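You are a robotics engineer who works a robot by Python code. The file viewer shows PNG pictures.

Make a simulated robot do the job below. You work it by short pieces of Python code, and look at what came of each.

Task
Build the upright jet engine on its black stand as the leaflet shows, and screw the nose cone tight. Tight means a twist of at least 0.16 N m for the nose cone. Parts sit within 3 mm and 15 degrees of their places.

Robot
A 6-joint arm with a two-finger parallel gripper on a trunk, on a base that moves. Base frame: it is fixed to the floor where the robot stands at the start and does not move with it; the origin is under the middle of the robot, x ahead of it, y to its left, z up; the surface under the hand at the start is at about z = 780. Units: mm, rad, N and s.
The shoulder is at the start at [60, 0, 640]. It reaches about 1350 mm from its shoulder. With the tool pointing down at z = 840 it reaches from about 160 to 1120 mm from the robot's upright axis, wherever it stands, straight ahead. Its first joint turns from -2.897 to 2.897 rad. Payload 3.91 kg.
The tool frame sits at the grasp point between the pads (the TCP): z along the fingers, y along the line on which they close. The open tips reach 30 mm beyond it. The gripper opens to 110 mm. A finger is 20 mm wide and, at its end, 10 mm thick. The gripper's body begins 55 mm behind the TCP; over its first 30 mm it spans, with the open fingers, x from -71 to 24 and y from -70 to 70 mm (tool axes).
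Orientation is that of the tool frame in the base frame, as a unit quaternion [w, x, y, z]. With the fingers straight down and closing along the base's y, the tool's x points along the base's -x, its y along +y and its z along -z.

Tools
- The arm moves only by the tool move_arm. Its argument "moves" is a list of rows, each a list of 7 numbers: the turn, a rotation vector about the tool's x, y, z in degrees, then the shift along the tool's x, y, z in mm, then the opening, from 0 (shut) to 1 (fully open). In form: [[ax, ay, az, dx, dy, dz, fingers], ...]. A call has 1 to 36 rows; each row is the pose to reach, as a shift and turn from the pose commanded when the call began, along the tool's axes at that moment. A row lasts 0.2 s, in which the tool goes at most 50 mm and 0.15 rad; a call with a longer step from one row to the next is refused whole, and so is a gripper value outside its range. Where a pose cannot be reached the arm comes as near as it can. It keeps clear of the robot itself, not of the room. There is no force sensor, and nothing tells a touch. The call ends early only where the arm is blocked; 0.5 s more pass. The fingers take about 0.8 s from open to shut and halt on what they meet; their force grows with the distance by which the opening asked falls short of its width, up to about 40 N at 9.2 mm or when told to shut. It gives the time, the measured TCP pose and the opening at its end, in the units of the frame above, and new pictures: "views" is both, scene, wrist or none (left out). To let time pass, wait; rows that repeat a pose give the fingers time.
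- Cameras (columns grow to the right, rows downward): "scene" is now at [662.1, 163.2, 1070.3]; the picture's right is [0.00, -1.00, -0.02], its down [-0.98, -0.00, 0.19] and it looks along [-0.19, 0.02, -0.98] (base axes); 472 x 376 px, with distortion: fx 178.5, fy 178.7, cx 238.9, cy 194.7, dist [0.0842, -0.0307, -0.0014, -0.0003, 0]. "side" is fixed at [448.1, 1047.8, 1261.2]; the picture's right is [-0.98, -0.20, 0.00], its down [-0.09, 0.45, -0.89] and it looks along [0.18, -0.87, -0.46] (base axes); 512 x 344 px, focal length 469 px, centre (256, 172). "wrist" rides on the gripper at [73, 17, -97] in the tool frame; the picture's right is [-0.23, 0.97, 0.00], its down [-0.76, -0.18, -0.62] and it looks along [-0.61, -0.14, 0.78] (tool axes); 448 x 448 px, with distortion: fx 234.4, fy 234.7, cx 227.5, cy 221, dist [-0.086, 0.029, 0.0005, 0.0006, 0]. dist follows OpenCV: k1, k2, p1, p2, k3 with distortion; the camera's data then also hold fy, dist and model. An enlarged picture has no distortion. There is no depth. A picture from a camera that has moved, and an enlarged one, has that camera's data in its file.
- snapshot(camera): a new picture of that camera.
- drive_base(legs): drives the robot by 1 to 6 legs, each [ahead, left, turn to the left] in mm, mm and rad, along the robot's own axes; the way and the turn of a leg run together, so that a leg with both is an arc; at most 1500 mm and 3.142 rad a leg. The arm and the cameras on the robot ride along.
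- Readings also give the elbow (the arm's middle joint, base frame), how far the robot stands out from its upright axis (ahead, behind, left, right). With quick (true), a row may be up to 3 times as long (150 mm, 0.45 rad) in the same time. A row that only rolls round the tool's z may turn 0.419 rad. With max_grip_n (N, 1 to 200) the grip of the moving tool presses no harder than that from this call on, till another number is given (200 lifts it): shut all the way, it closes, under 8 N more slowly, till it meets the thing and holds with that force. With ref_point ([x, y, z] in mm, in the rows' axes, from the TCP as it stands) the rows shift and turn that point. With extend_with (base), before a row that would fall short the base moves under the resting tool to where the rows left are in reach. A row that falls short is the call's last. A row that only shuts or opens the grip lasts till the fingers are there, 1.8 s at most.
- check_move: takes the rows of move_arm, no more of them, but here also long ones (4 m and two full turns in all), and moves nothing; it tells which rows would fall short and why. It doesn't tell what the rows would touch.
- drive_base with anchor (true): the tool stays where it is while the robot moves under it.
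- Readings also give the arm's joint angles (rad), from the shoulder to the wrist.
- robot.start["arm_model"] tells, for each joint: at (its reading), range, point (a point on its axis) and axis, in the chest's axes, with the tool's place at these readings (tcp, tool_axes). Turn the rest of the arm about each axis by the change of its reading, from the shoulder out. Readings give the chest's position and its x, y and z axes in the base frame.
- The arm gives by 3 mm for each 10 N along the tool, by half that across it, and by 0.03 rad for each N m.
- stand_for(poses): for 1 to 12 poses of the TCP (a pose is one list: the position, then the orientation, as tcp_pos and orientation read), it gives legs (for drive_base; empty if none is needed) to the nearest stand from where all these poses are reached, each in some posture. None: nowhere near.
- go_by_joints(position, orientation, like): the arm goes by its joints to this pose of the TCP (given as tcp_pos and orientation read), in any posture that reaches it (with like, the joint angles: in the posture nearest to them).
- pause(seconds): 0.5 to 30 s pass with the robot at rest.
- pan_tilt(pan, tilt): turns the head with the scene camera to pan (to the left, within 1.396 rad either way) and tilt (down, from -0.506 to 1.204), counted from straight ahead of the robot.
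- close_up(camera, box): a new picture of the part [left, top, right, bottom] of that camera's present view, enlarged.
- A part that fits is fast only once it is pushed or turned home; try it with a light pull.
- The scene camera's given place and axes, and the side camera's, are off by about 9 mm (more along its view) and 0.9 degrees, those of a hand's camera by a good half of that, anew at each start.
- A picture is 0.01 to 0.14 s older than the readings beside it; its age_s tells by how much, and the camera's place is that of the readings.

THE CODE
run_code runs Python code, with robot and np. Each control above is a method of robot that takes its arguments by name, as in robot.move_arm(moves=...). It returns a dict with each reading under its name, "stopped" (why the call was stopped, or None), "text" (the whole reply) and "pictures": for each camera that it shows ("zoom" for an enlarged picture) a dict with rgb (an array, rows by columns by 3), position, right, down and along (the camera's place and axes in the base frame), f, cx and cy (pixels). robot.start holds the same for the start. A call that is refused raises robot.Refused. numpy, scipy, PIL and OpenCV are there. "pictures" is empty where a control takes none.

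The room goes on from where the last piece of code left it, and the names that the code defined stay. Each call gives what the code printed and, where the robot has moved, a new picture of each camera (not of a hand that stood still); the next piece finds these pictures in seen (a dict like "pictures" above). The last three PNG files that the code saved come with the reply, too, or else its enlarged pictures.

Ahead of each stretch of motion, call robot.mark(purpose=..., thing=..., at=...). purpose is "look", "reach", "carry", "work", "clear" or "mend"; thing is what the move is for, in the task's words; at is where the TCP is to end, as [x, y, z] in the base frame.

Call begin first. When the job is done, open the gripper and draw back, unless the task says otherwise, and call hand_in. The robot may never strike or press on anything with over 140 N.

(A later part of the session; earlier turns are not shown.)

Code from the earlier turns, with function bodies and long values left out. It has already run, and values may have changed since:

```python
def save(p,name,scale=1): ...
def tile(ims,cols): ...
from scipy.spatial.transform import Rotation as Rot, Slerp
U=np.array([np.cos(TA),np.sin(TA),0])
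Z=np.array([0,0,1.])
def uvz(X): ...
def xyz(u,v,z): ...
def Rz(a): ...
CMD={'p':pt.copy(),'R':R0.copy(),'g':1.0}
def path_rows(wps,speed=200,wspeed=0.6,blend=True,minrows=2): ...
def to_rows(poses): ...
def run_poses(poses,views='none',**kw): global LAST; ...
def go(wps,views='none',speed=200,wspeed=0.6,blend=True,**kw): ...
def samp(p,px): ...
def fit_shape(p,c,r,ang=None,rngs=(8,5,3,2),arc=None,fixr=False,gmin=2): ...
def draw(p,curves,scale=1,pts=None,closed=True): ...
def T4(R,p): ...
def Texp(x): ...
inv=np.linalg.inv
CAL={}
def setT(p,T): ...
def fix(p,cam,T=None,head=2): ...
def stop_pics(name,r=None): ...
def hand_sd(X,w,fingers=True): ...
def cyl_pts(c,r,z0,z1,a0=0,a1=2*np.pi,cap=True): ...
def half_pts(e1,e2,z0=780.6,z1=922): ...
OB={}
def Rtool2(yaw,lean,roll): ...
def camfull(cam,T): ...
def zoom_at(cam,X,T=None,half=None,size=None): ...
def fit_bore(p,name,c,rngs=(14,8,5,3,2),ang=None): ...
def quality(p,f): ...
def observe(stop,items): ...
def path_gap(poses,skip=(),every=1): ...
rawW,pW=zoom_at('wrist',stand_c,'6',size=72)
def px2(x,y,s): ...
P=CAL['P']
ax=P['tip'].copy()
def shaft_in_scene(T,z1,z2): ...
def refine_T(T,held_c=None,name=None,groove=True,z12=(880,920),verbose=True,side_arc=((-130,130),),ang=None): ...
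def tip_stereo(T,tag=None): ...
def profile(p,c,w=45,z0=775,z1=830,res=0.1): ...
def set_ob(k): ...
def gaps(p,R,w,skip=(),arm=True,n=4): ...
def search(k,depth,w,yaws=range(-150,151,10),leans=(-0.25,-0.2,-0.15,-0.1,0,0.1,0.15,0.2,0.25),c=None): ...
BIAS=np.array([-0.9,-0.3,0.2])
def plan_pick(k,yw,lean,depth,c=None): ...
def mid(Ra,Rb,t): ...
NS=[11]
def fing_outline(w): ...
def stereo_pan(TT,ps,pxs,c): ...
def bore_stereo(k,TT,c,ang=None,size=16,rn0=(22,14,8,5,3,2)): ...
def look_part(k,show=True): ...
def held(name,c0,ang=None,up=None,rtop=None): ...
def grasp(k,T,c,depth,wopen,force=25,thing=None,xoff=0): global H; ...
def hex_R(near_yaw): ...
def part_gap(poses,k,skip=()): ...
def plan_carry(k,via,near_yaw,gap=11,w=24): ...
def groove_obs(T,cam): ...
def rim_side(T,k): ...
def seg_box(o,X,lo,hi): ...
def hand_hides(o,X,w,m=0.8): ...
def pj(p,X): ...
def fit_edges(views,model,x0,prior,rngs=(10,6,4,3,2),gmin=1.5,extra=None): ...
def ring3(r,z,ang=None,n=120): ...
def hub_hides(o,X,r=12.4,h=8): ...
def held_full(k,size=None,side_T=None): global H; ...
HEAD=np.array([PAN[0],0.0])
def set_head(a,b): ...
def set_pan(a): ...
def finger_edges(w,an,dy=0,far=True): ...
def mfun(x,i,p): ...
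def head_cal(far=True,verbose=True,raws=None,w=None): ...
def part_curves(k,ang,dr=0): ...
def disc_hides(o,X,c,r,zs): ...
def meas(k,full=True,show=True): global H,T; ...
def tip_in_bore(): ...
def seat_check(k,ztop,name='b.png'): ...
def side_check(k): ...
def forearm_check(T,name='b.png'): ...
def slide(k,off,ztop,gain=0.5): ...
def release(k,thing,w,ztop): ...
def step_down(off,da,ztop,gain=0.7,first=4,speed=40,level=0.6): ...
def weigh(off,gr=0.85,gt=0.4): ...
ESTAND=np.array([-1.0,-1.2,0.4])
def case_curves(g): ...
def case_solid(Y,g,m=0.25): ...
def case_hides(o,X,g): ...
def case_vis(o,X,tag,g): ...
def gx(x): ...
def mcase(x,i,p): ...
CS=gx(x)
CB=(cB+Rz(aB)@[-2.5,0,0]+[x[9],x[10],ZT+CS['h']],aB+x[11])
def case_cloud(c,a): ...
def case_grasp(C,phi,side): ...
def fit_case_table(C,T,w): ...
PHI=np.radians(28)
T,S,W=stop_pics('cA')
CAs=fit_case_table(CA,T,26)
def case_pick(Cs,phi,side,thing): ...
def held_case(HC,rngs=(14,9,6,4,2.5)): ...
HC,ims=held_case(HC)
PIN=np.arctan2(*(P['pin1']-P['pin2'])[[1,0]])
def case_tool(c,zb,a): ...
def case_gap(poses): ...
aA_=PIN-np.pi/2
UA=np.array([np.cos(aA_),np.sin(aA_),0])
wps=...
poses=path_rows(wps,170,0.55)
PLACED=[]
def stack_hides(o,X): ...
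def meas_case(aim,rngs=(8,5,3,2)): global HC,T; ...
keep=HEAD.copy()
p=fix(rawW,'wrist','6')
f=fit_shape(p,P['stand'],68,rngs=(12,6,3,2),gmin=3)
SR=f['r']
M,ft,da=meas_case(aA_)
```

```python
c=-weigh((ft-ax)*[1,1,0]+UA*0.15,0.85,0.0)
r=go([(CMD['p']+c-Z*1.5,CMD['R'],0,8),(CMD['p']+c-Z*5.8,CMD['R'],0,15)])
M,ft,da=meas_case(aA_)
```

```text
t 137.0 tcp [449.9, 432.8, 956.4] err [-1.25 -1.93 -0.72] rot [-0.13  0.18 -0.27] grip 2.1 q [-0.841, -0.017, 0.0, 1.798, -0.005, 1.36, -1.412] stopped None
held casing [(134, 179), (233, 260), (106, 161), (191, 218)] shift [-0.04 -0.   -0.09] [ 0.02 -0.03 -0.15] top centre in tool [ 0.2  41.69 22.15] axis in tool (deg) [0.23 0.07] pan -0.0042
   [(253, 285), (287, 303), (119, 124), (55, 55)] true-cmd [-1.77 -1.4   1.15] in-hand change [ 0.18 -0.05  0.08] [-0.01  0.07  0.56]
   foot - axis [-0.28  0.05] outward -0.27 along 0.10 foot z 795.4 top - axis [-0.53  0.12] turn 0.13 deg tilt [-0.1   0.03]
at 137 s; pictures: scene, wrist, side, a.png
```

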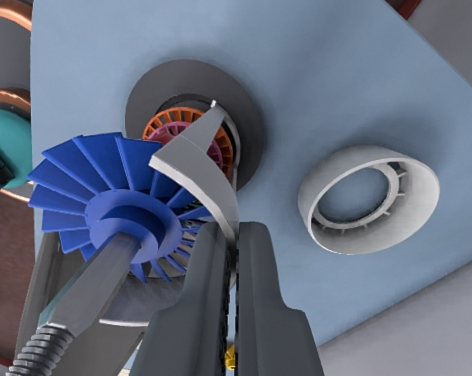

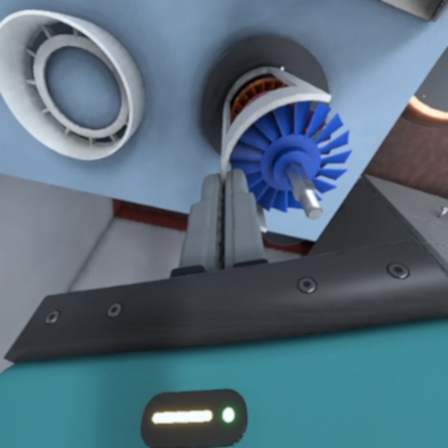

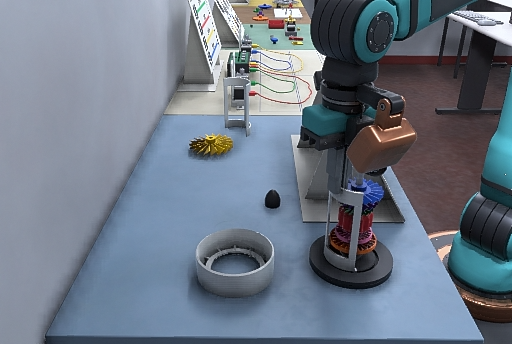

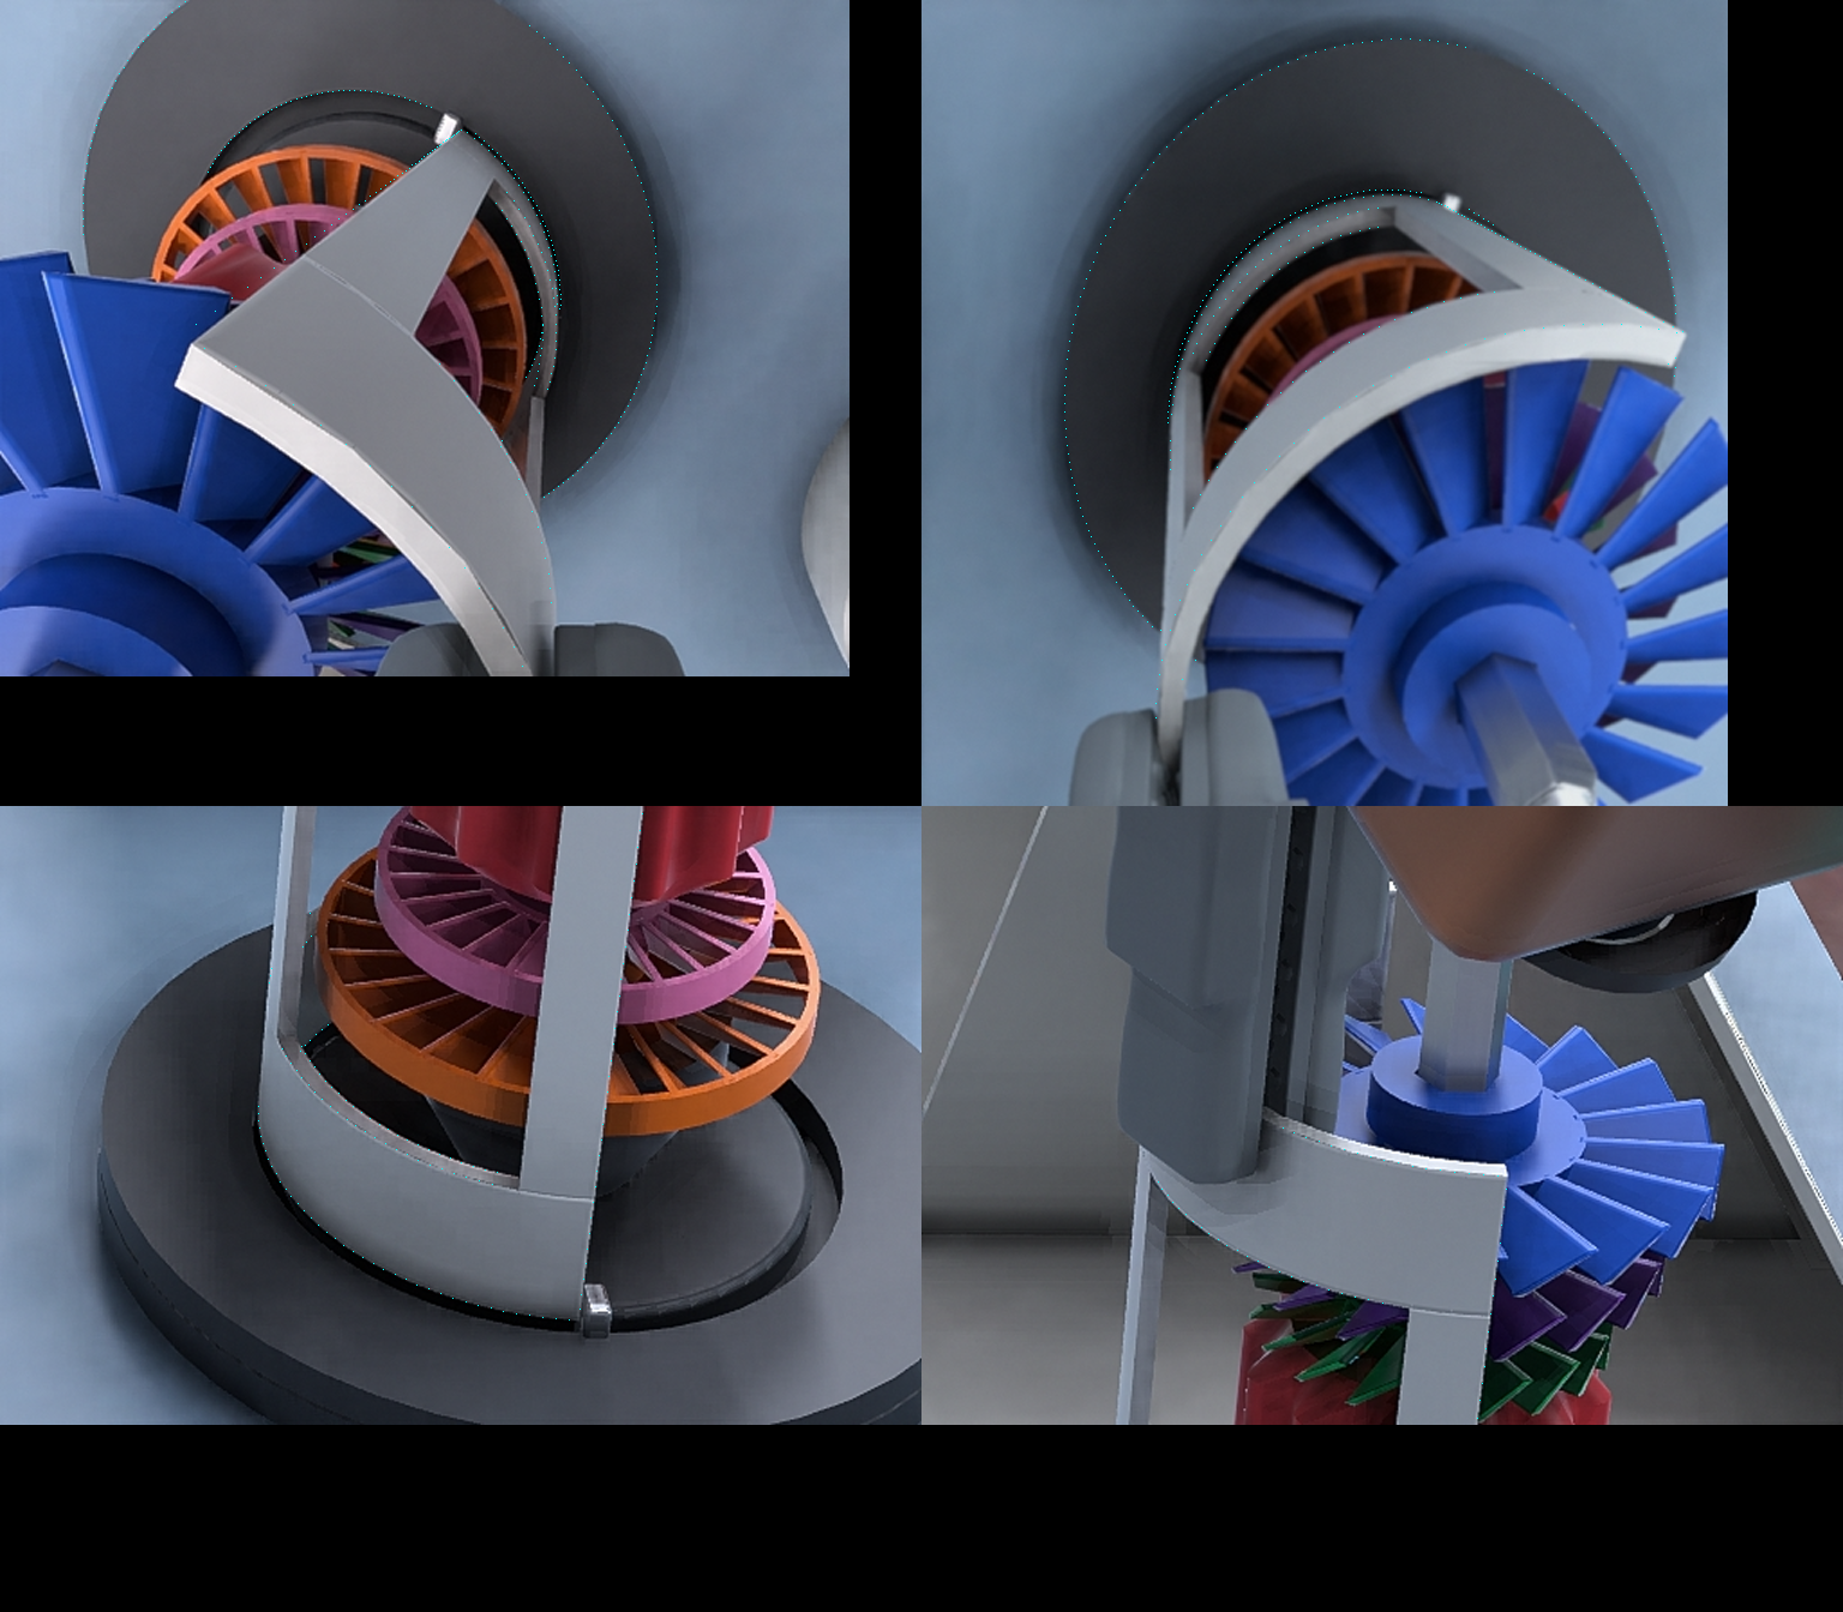

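```python
r=go([(CMD['p']-Z*7.4,CMD['R'],0,15)])
M,ft,da=meas_case(aA_)
```

```text
t 138.2 tcp [449.1, 434.6, 951.3] err [-2.05 -0.13  1.58] rot [-0.13  0.18 -0.27] grip 2.1 q [-0.843, -0.016, 0.0, 1.81, -0.005, 1.346, -1.412] stopped None
held casing [(142, 186), (205, 263), (118, 167), (157, 189)] shift [ 0.04 -0.01  0.04] [0.05 0.   0.08] top centre in tool [ 0.23 41.67 22.12] axis in tool (deg) [0.27 0.09] pan -0.0048
   [(239, 280), (279, 309), (73, 77), (53, 53)] true-cmd [-1.97 -1.43  1.22] in-hand change [ 0.19 -0.03  0.05] [-0.02  0.02  0.34]
   foot - axis [-0.21 -0.06] outward -0.22 along -0.02 foot z 788.0 top - axis [-0.63  0.03] turn 0.08 deg tilt [-0.17  0.04]
at 138 s; pictures: scene, wrist, side, a.png
```

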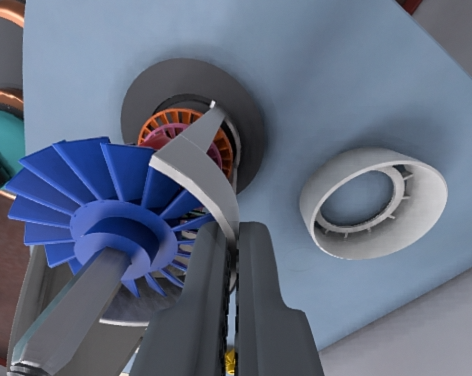

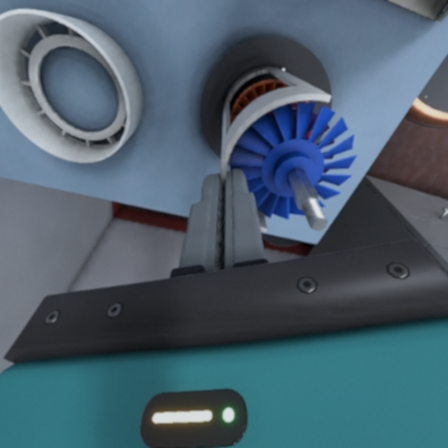

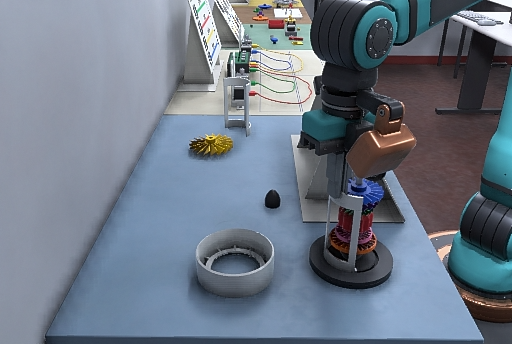

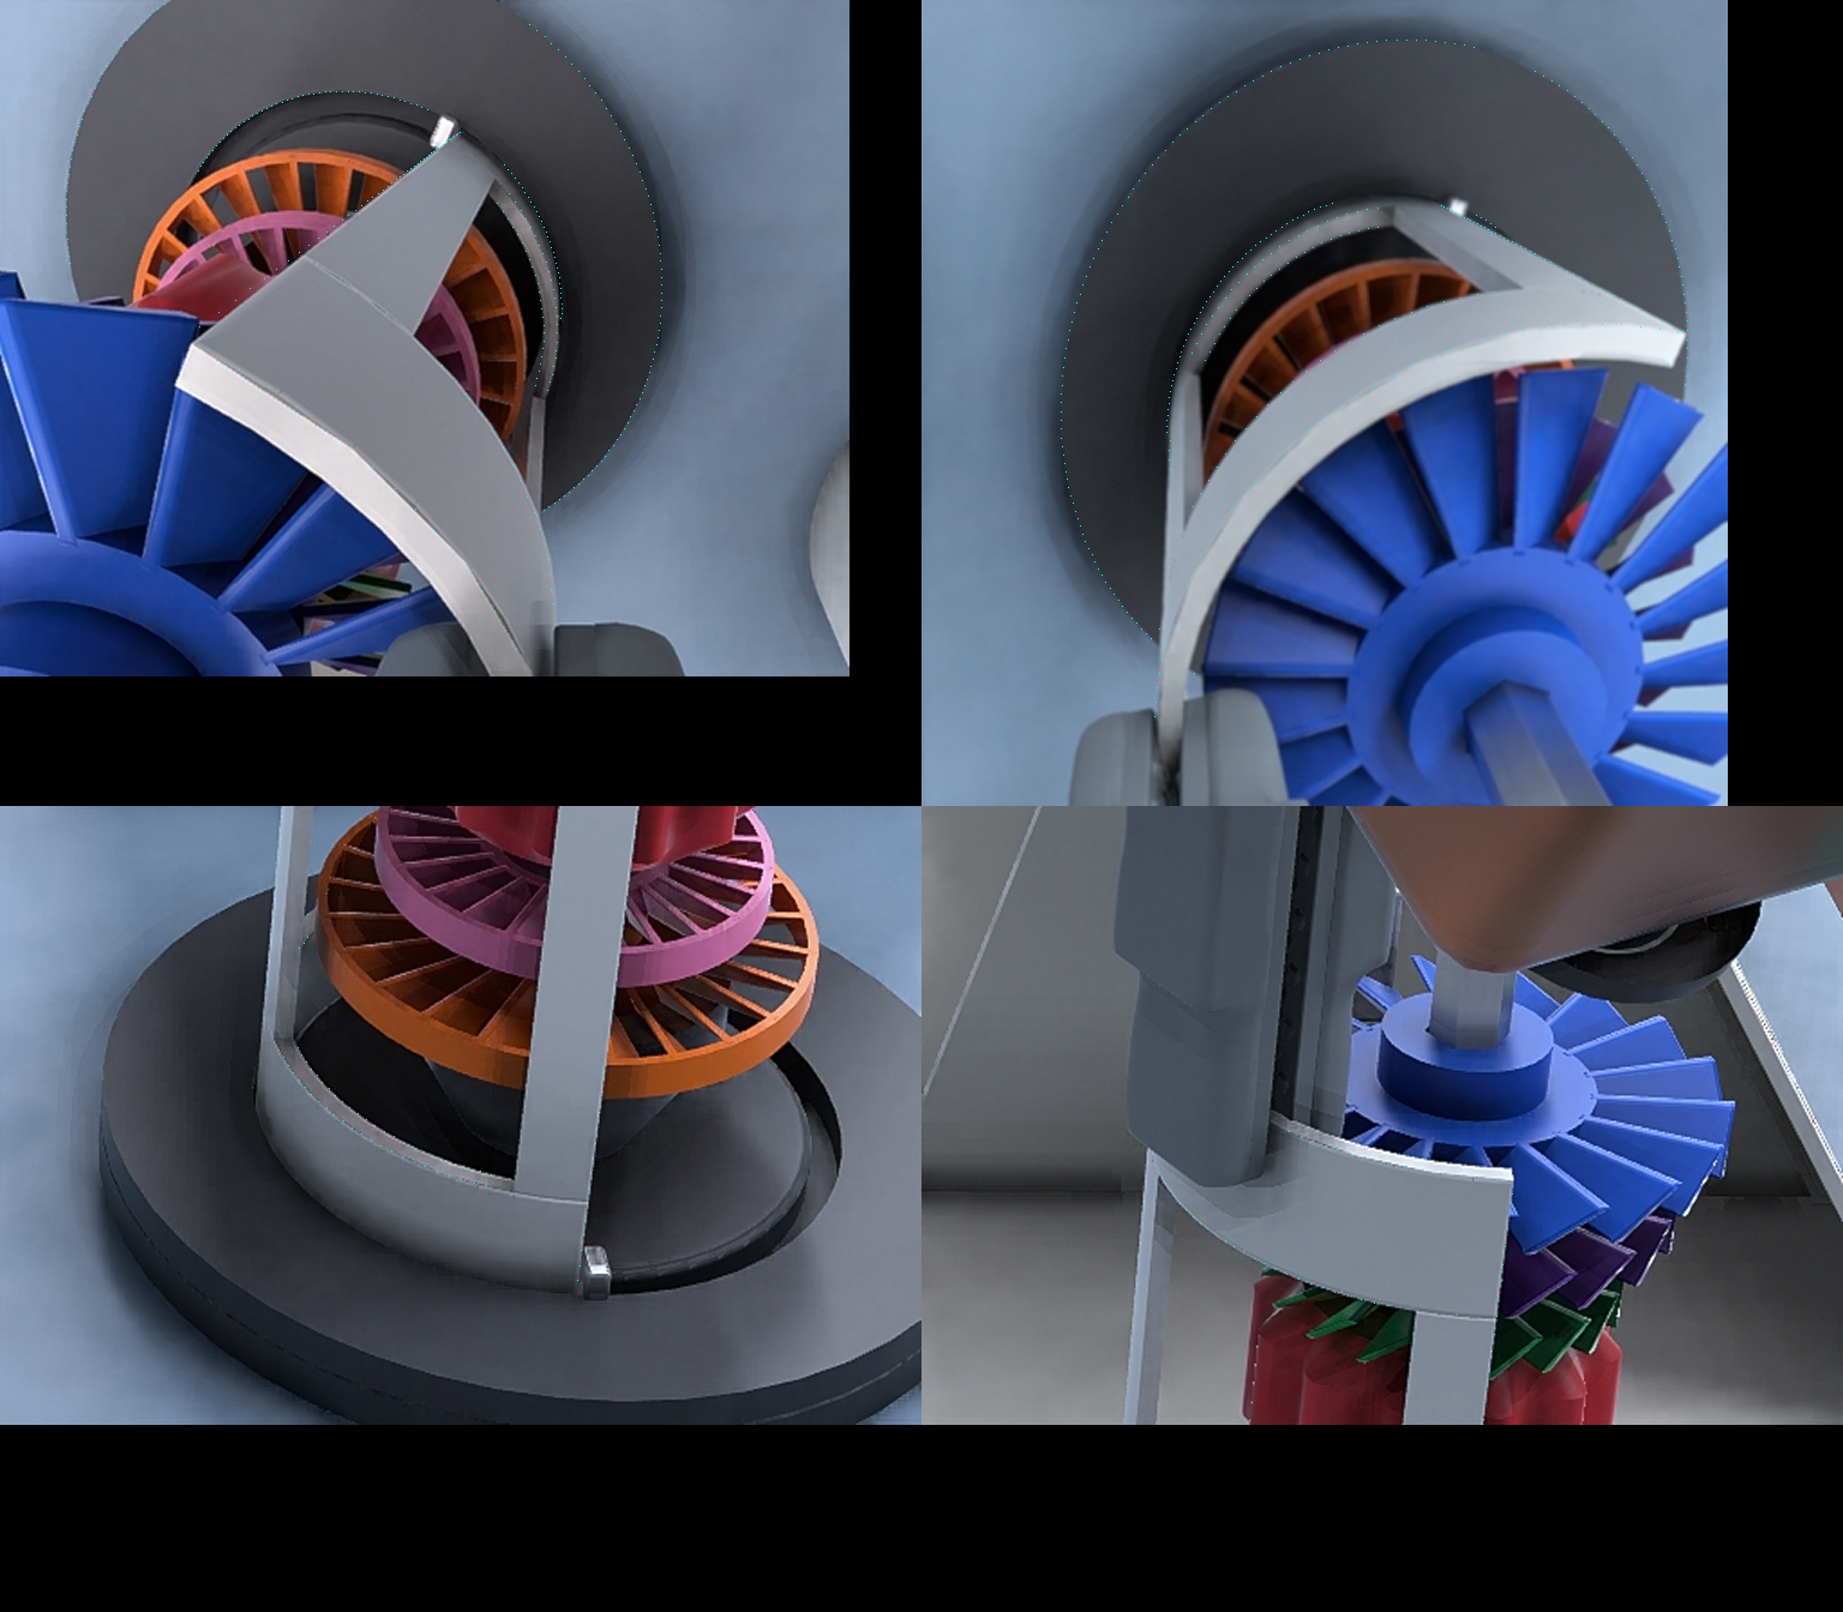

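```python
import inspect
PHI_A=PHI;PHI=np.radians(-15)
pB,RB=case_grasp(CB,PHI,+1);print(pB,RB,uvz(pB))
OB['A']=case_cloud(M[:3,3],aA_)
p0,R0=CMD['p'].copy(),CMD['R'].copy()
print('open',gaps(p0+ESTAND,R0,12))
hov=pB+Z*20-BIAS
up=p0+Z*45
via1=xyz(640,250,1025);via2=xyz(720,-60,1020)
wps=[(up,R0,12/110,120),(via1,mid(R0,RB,.3),26/110),(via2,mid(R0,RB,.9),26/110),(hov+Z*25,RB,26/110),(hov,RB,26/110,90)]
poses=path_rows(wps,220);print(len(poses));print(path_gap(poses))
for p,R,g in poses: print(np.round(uvz(p)),round(g*110))
```

```text
[ 705.9  -126.94  942.94] [[ 0.66 -0.75  0.  ]
 [-0.75 -0.66  0.  ]
 [ 0.    0.   -1.  ]] [ 666.61 -264.65  942.94]
open {'stack/finger': 0.5, 'A/finger': 4.6, 'shaft/finger': 10.1, 'shaft/body': 32.9}
21
[('A/finger', (-1.5, 0)), ('stack/finger', (6.6, 0)), ('shaft/finger', (14.8, 1)), ('B/finger', (17.0, 20)), ('shaft/body', (39.0, 0))]
[529. 336. 956.] 2
[529. 336. 973.] 6
[539. 328. 992.] 12
[ 565.  308. 1005.] 17
[ 598.  282. 1014.] 21
[ 628.  254. 1021.] 24
[ 647.  218. 1024.] 26
[ 659.  177. 1024.] 26
[ 670.  135. 1023.] 26
[ 681.   93. 1022.] 26
[ 691.   51. 1022.] 26
[ 702.    9. 1021.] 26
[ 712.  -33. 1020.] 26
[ 713.  -75. 1017.] 26
[ 706. -116. 1011.] 26
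[ 695. -158. 1005.] 26
[ 684. -199.  998.] 26
[ 674. -238.  991.] 26
[ 669. -260.  979.] 26
[ 668. -265.  968.] 26
[ 668. -265.  963.] 26
at 138 s; pictures: none, as the robot has not moved
```

```python
robot.mark(purpose='clear',thing='first casing half',at=up.tolist())
run_poses([(p0,R0,12/110)])
wps=[(up,R0,12/110,120),(via1,mid(R0,RB,.3),26/110),(via2,mid(R0,RB,.9),26/110),(hov+Z*25,RB,26/110),(hov,RB,26/110,90)]
poses=path_rows(wps,220)
PLACED.append(M.copy())
robot.mark(purpose='reach',thing='second casing half',at=hov.tolist())
run_poses(poses)
head_cal();T,S,W=stop_pics('hovB');CBs=fit_case_table(CB,T,26)
zf=zoom_at('side',ax*[1,1,0]+Z*870,half=75)[1]
X,Tg,tag=case_curves(CS);Mp=PLACED[0]
save(draw(zf,[],2,pts=None),'b.png')
```

```text
t 138.7 tcp [448.7, 434.3, 950.1] err [-2.45 -0.43  0.38] rot [-0.13  0.18 -0.27] grip 12.4 q [-0.843, -0.017, 0.0, 1.812, -0.005, 1.347, -1.41] stopped None
t 144.0 tcp [705.6, -127.5, 961.8] err [-1.2  -0.86 -0.94] rot [-0.06  0.15  0.03] grip 25.6 q [0.194, 0.106, 0.0, 1.649, -0.003, 1.386, -2.487] stopped None
head pan -0.0100 tilt -0.0030 dy 0.11 [(19, 20), (39, 39)]
casing seen - model [-0.23  0.38  0.08] 1.4554316691725773 [(143, 170), (216, 264), (150, 192), (205, 235)]
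at 144 s; pictures: scene, wrist, side, a.png, b.png
```

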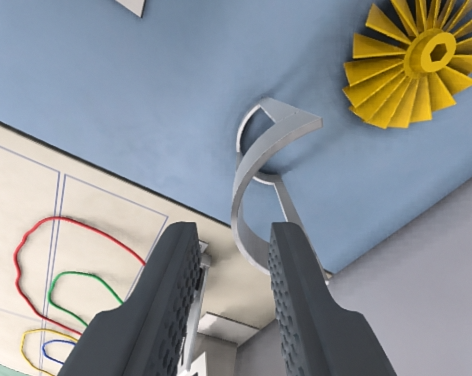

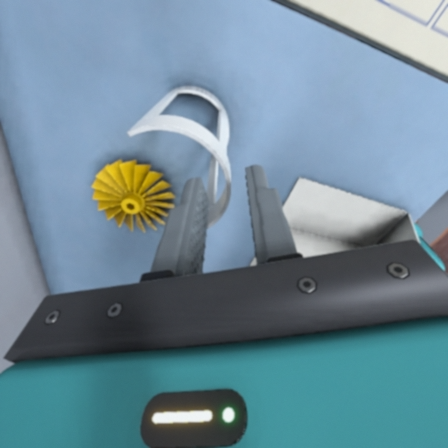

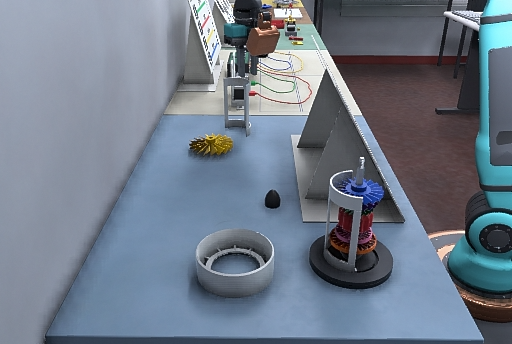

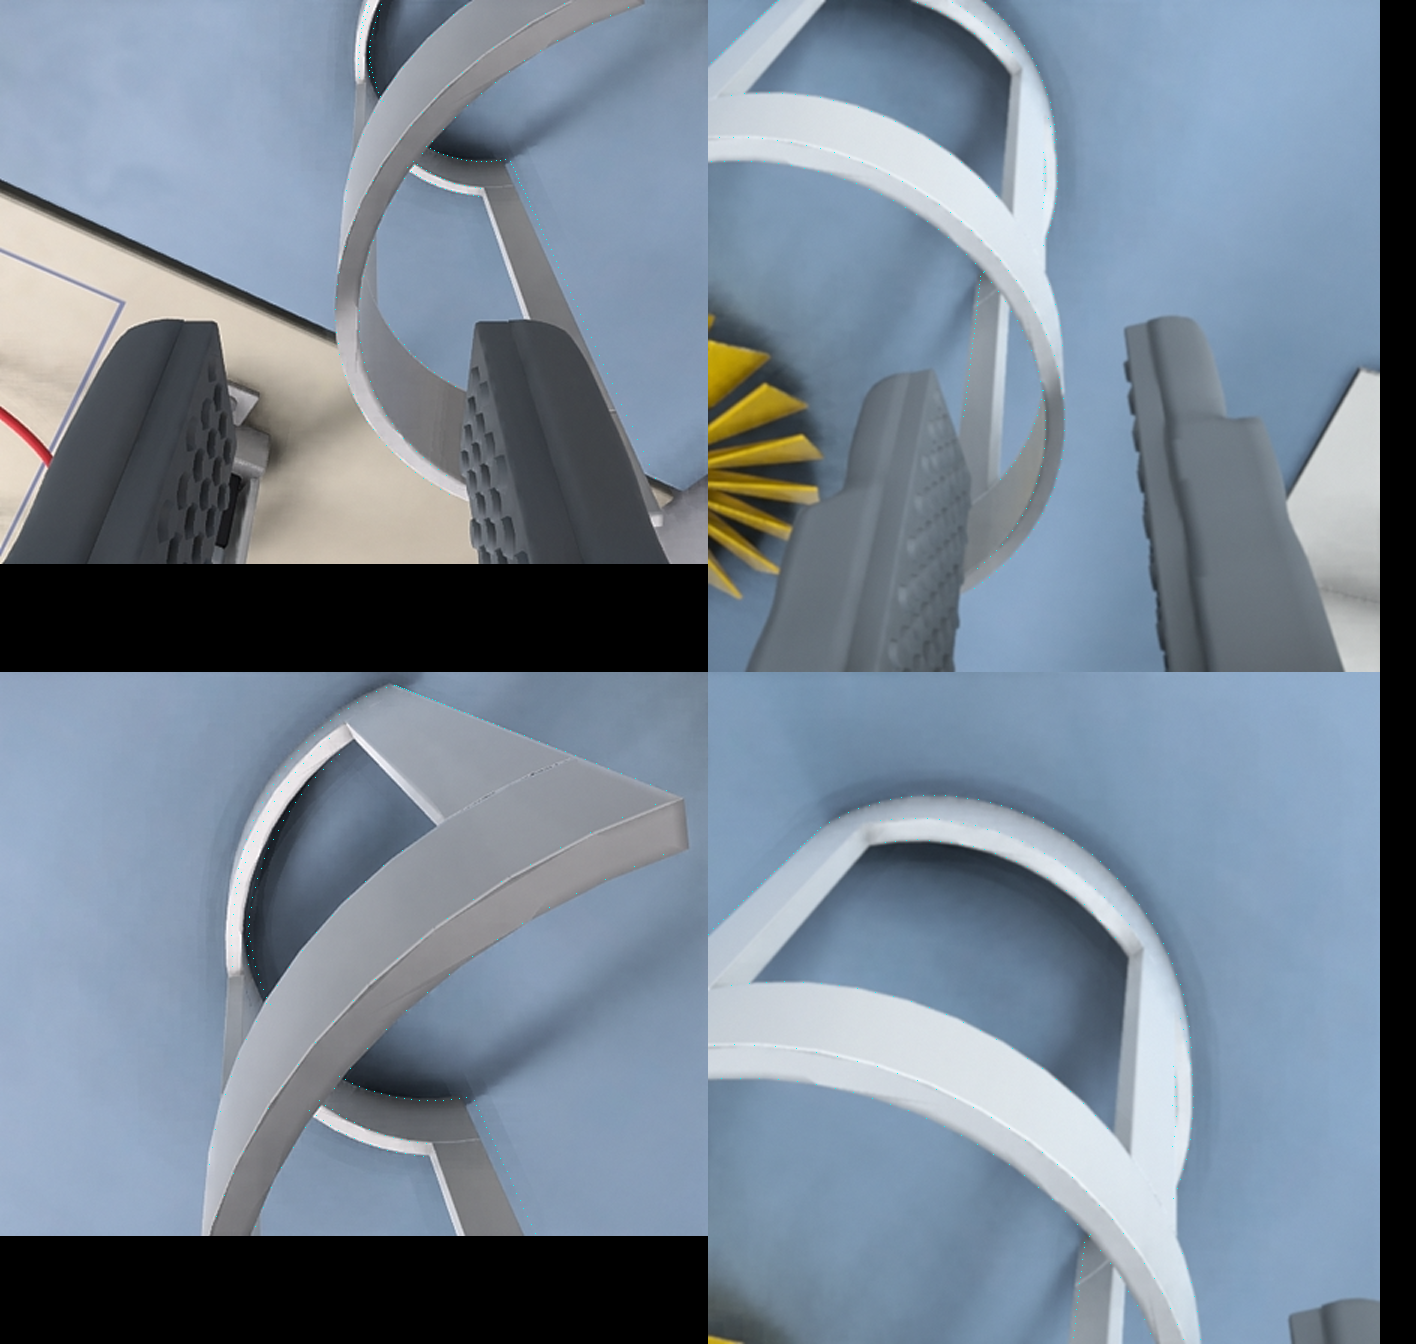

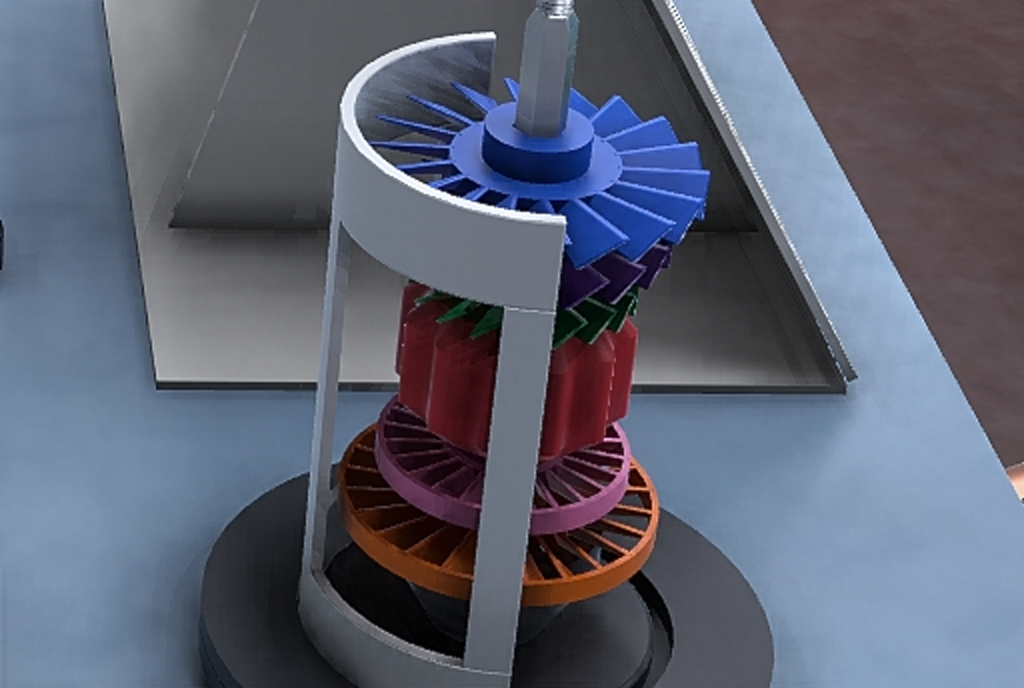

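```python
HC=case_pick(CBs,PHI,+1,'second casing half')
head_cal(far=False);HC,ims=held_case(HC);save(tile(ims,2),'a.png')
del OB['B']
aB_=PIN+np.pi/2;UB=np.array([np.cos(aB_),np.sin(aB_),0])
p0,R0=CMD['p'].copy(),CMD['R'].copy()
ph,Rh=case_tool(ax,801,aB_)
pt,_=case_tool(ax+UB*14,990,aB_)
pm,_=case_tool(ax+UB*14,850,aB_)
print(uvz(ph),uvz(pt),np.degrees(np.arctan2(-Rh[1,0],-Rh[0,0])-0.2))
wps=[(p0+Z*30,R0,0,110),(xyz(690,-150,1030),mid(R0,Rh,.15),0),(xyz(650,190,1125),mid(R0,Rh,.7),0),(pt+xyz(130,10,3),Rh,0),(pt,Rh,0,190),(pm,Rh,0,170),(ph+Z*8,Rh,0,80),(ph,Rh,0,50)]
poses=path_rows(wps,230);print(len(poses));print(path_gap(poses));print(case_gap(poses))
for p,R,g in poses: print(np.round(uvz((T4(R,p)@HC@[0,0,-CS['h'],1])[:3])),end=' ')
print(robot.check_move(moves=to_rows(poses[:36]))['text'][:300])
```

```text
t 145.6 tcp [706.9, -127.3, 943.7] err [ 0.43 -1.11 -0.28] rot [0.26 0.01 0.03] grip 14.0 q [0.195, 0.108, 0.0, 1.679, 0.005, 1.351, -2.489] stopped None
tool - wanted [ 0.96 -0.32  0.6 ]
t 146.5 tcp [706.5, -127.3, 943.9] err [ 0.03 -1.11 -0.08] rot [-0.05 -0.1   0.03] grip 2.6 q [0.194, 0.106, 0.0, 1.681, 0.0, 1.347, -2.487] stopped None
head pan -0.0100 tilt -0.0037 dy 0.00 [(20, 20), (6, 9)]
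held casing [(172, 206), (235, 267), (171, 216), (196, 226)] shift [-0.32 -0.29  0.04] [-0.04 -0.23  0.4 ] top centre in tool [ -0.37 -42.18  22.55] axis in tool (deg) [-0.04 -0.08] pan -0.0054
[451.44 328.9  963.89] [ 437.44  329.16 1152.89] 72.138405212763
29
[('stack/finger', (14.4, 28)), ('shaft/finger', (15.6, 28)), ('A/finger', (37.2, 28)), ('shaft/body', (46.9, 28)), ('leaflet/head', (70.3, 0))]
[('stack', (1.4, 28)), ('A', (1.9, 28)), ('shaft', (17.3, 18)), ('yellow', (42.4, 2)), ('leaflet', (74.1, 21))]
[ 704. -243.  787.] [ 705. -238.  802.] [ 710. -217.  823.] [ 718. -181.  843.] [ 724. -142.  861.] [ 725. -101.  876.] [721. -60. 888.] [717. -19. 901.] [712.  22. 913.] [707.  64. 925.] [702. 105. 937.] [697. 146. 949.] [688. 186. 960.] [671. 223. 970.] [649. 260. 978.] [626. 296. 986.] [598. 318. 991.] [564. 323. 992.] [526. 320. 991.] [494. 318. 985.] [479. 317. 964.] [478. 317. 932.] [478. 317. 898.] [478. 317. 867.] [481. 317. 843.] [486. 316. 826.] [490. 316. 812.] [492. 316. 803.] [492. 316. 801.] every row is in reach
at 146 s; pictures: scene, wrist, side, a.png
```

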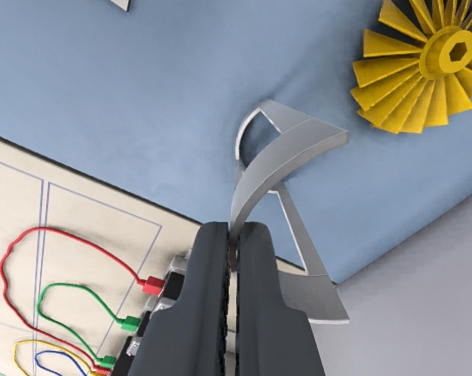

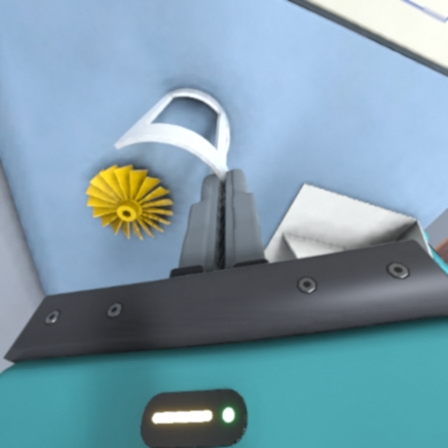

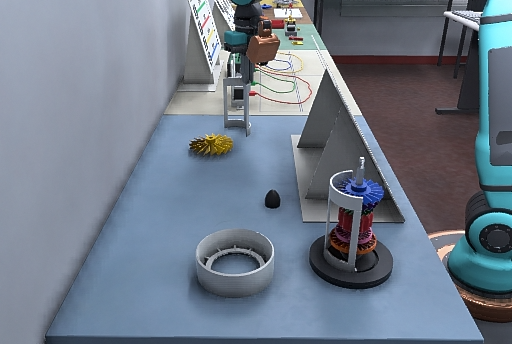

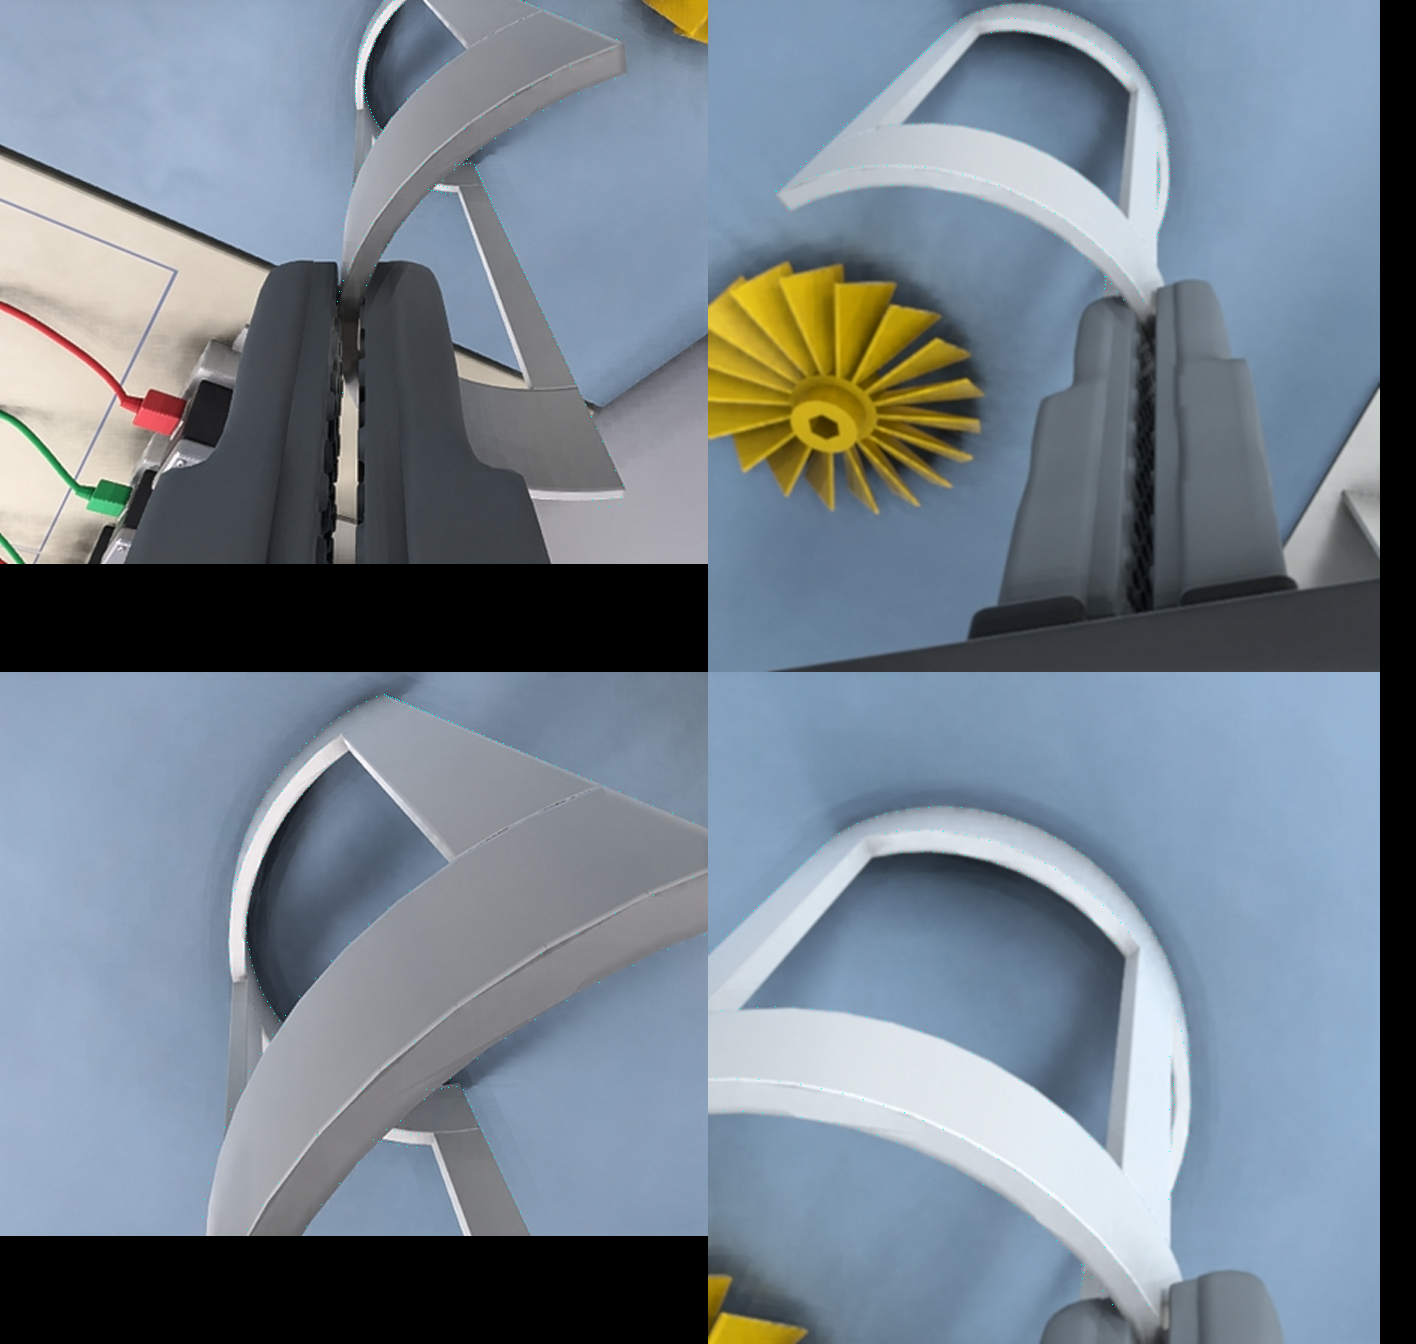

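```python
ph,Rh=case_tool(ax+UB*1.8,801,aB_)
wps=[(p0+Z*30,R0,0,110),(xyz(690,-150,1030),mid(R0,Rh,.15),0),(xyz(650,190,1128),mid(R0,Rh,.7),0),(pt+xyz(130,10,5),Rh,0),(pt+Z*3,Rh,0,190),(pm,Rh,0,170),(ph+Z*8,Rh,0,80),(ph,Rh,0,50)]
poses=path_rows(wps,230);print(len(poses),case_gap(poses))
robot.mark(purpose='carry',thing='second casing half',at=ph.tolist())
run_poses(poses)
M,ft,da=meas_case(aB_)
```

```text
29 [('stack', (2.1, 27)), ('A', (3.7, 28)), ('shaft', (20.0, 18)), ('yellow', (42.4, 2)), ('leaflet', (74.1, 21))]
t 153.4 tcp [373.9, 411.3, 965.2] err [-1.43 -0.4   1.31] rot [-0.12  0.01  0.08] grip 2.6 q [-0.922, -0.129, 0.0, 1.899, -0.003, 1.372, -0.539] stopped None
held casing [(135, 185), (233, 269), (163, 191), (190, 220)] shift [ 0.06 -0.25  0.16] [0.15 0.02 0.06] top centre in tool [ -0.59 -42.06  22.39] axis in tool (deg) [-0.17 -0.01] pan -0.0043
   [(232, 257), (318, 346), (139, 154), (86, 94)] true-cmd [-1.19 -1.21  0.56] in-hand change [-0.16 -0.11 -0.44] [ 0.03 -0.01  0.01]
   foot - axis [-1.87 -0.74] outward 1.98 along 0.39 foot z 800.9 top - axis [-1.93  0.05] turn 0.18 deg tilt [-0.02  0.32]
at 153 s; pictures: scene, wrist, side, a.png
```

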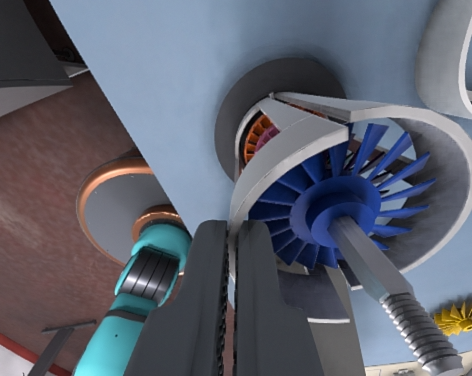

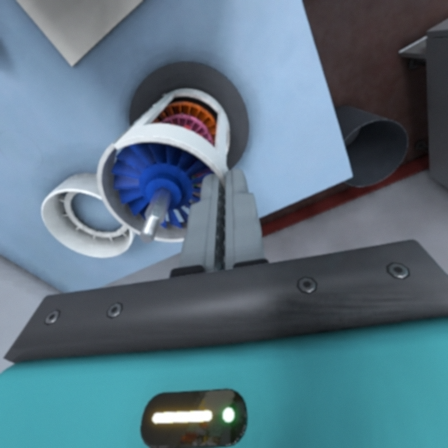

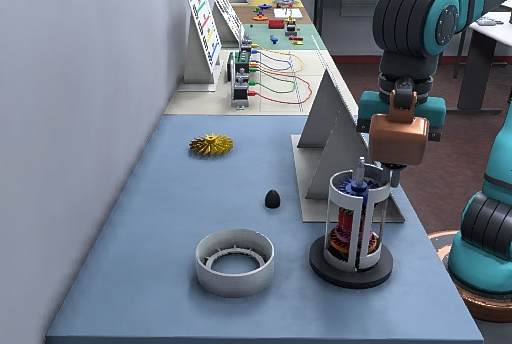

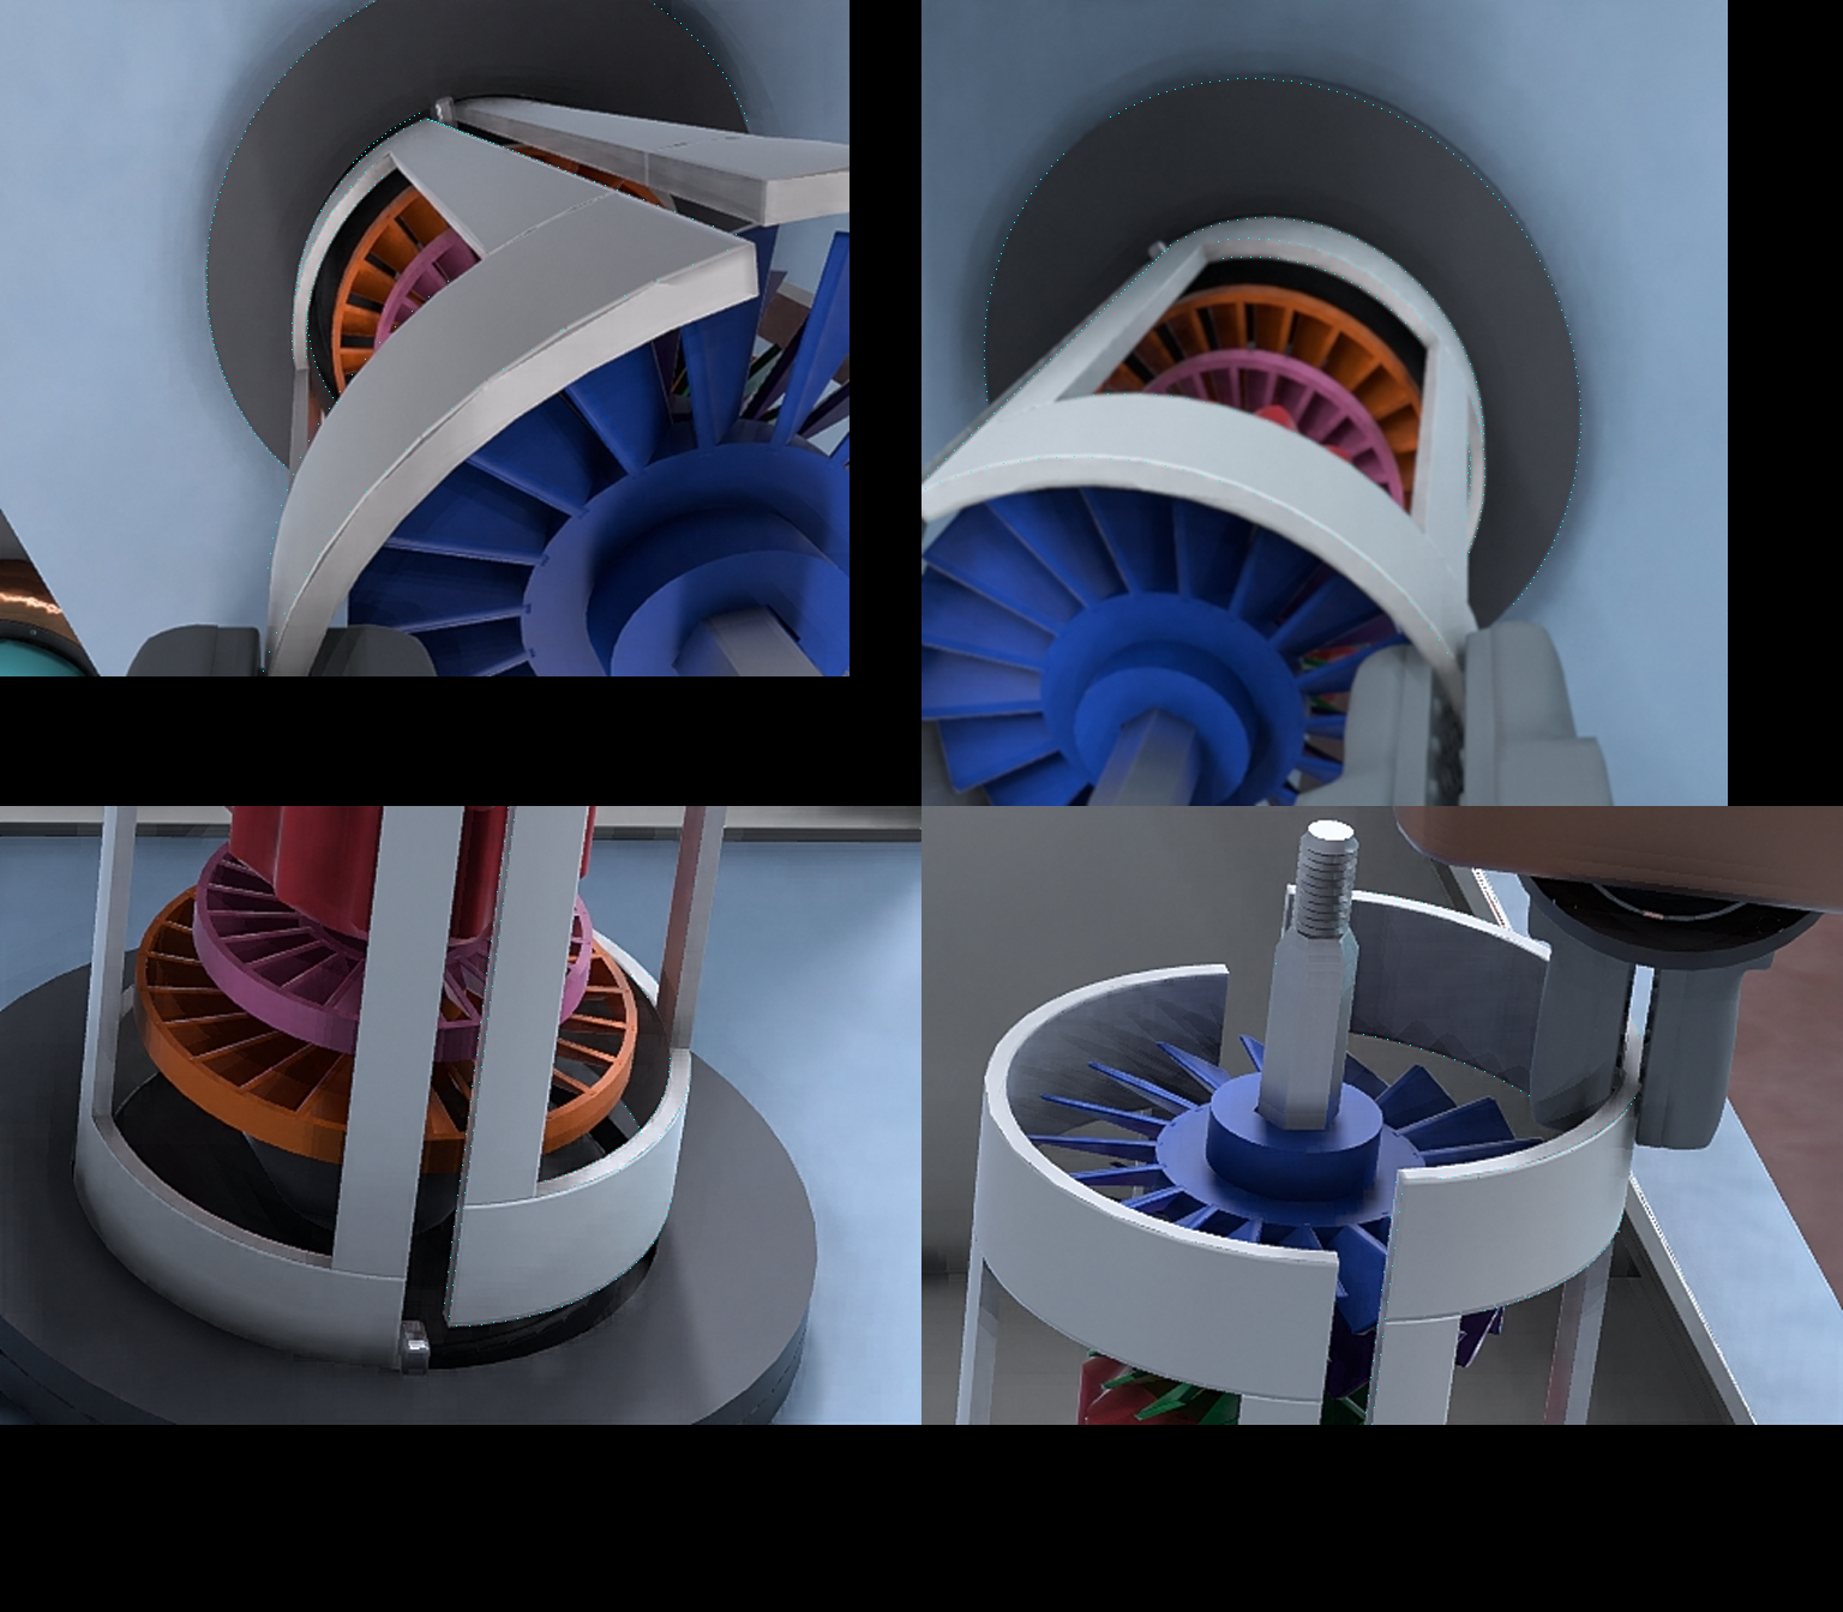

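```python
def case_step(M,ft,da,zfoot,gain=1.0,tg=0.7,speed=14):
    tilt=np.cross(M[:3,2],Z)*tg;Rc=Rot.from_rotvec(tilt-Z*da*0.8).as_matrix()
    off=(ft-ax)*[1,1,0];lever=T[:3,3]-ft
    p=CMD['p']+(Rc@lever-lever)-off*gain+Z*(zfoot-ft[2]);return p,Rc@CMD['R']
p,R=case_step(M,ft,da,795.3,gain=0.9);print(p-CMD['p'])
robot.mark(purpose='carry',thing='second casing half',at=p.tolist())
run_poses(path_rows([(p+Z*2.5,R,0),(p,R,0)],14))
M,ft,da=meas_case(aB_)
```

```text
[ 1.74  0.13 -5.55]
t 154.6 tcp [376.0, 410.4, 959.9] err [-1.07 -1.43  1.56] rot [-0.34 -0.01  0.22] grip 2.6 q [-0.918, -0.126, 0.0, 1.906, -0.003, 1.361, -0.543] stopped None
held casing [(136, 183), (224, 264), (149, 190), (203, 223)] shift [ 0.04 -0.01  0.07] [ 0.    0.02 -0.06] top centre in tool [ -0.58 -42.02  22.32] axis in tool (deg) [-0.17  0.01] pan -0.0042
   [(251, 270), (326, 354), (130, 139), (79, 85)] true-cmd [-1.43 -2.15  1.01] in-hand change [-0.19 -0.09 -0.47] [ 0.04 -0.02  0.07]
   foot - axis [-0.28 -1.6 ] outward 0.56 along 1.52 foot z 795.8 top - axis [-0.42 -0.83] turn 0.08 deg tilt [-0.06  0.31]
at 155 s; pictures: scene, wrist, side, a.png
```

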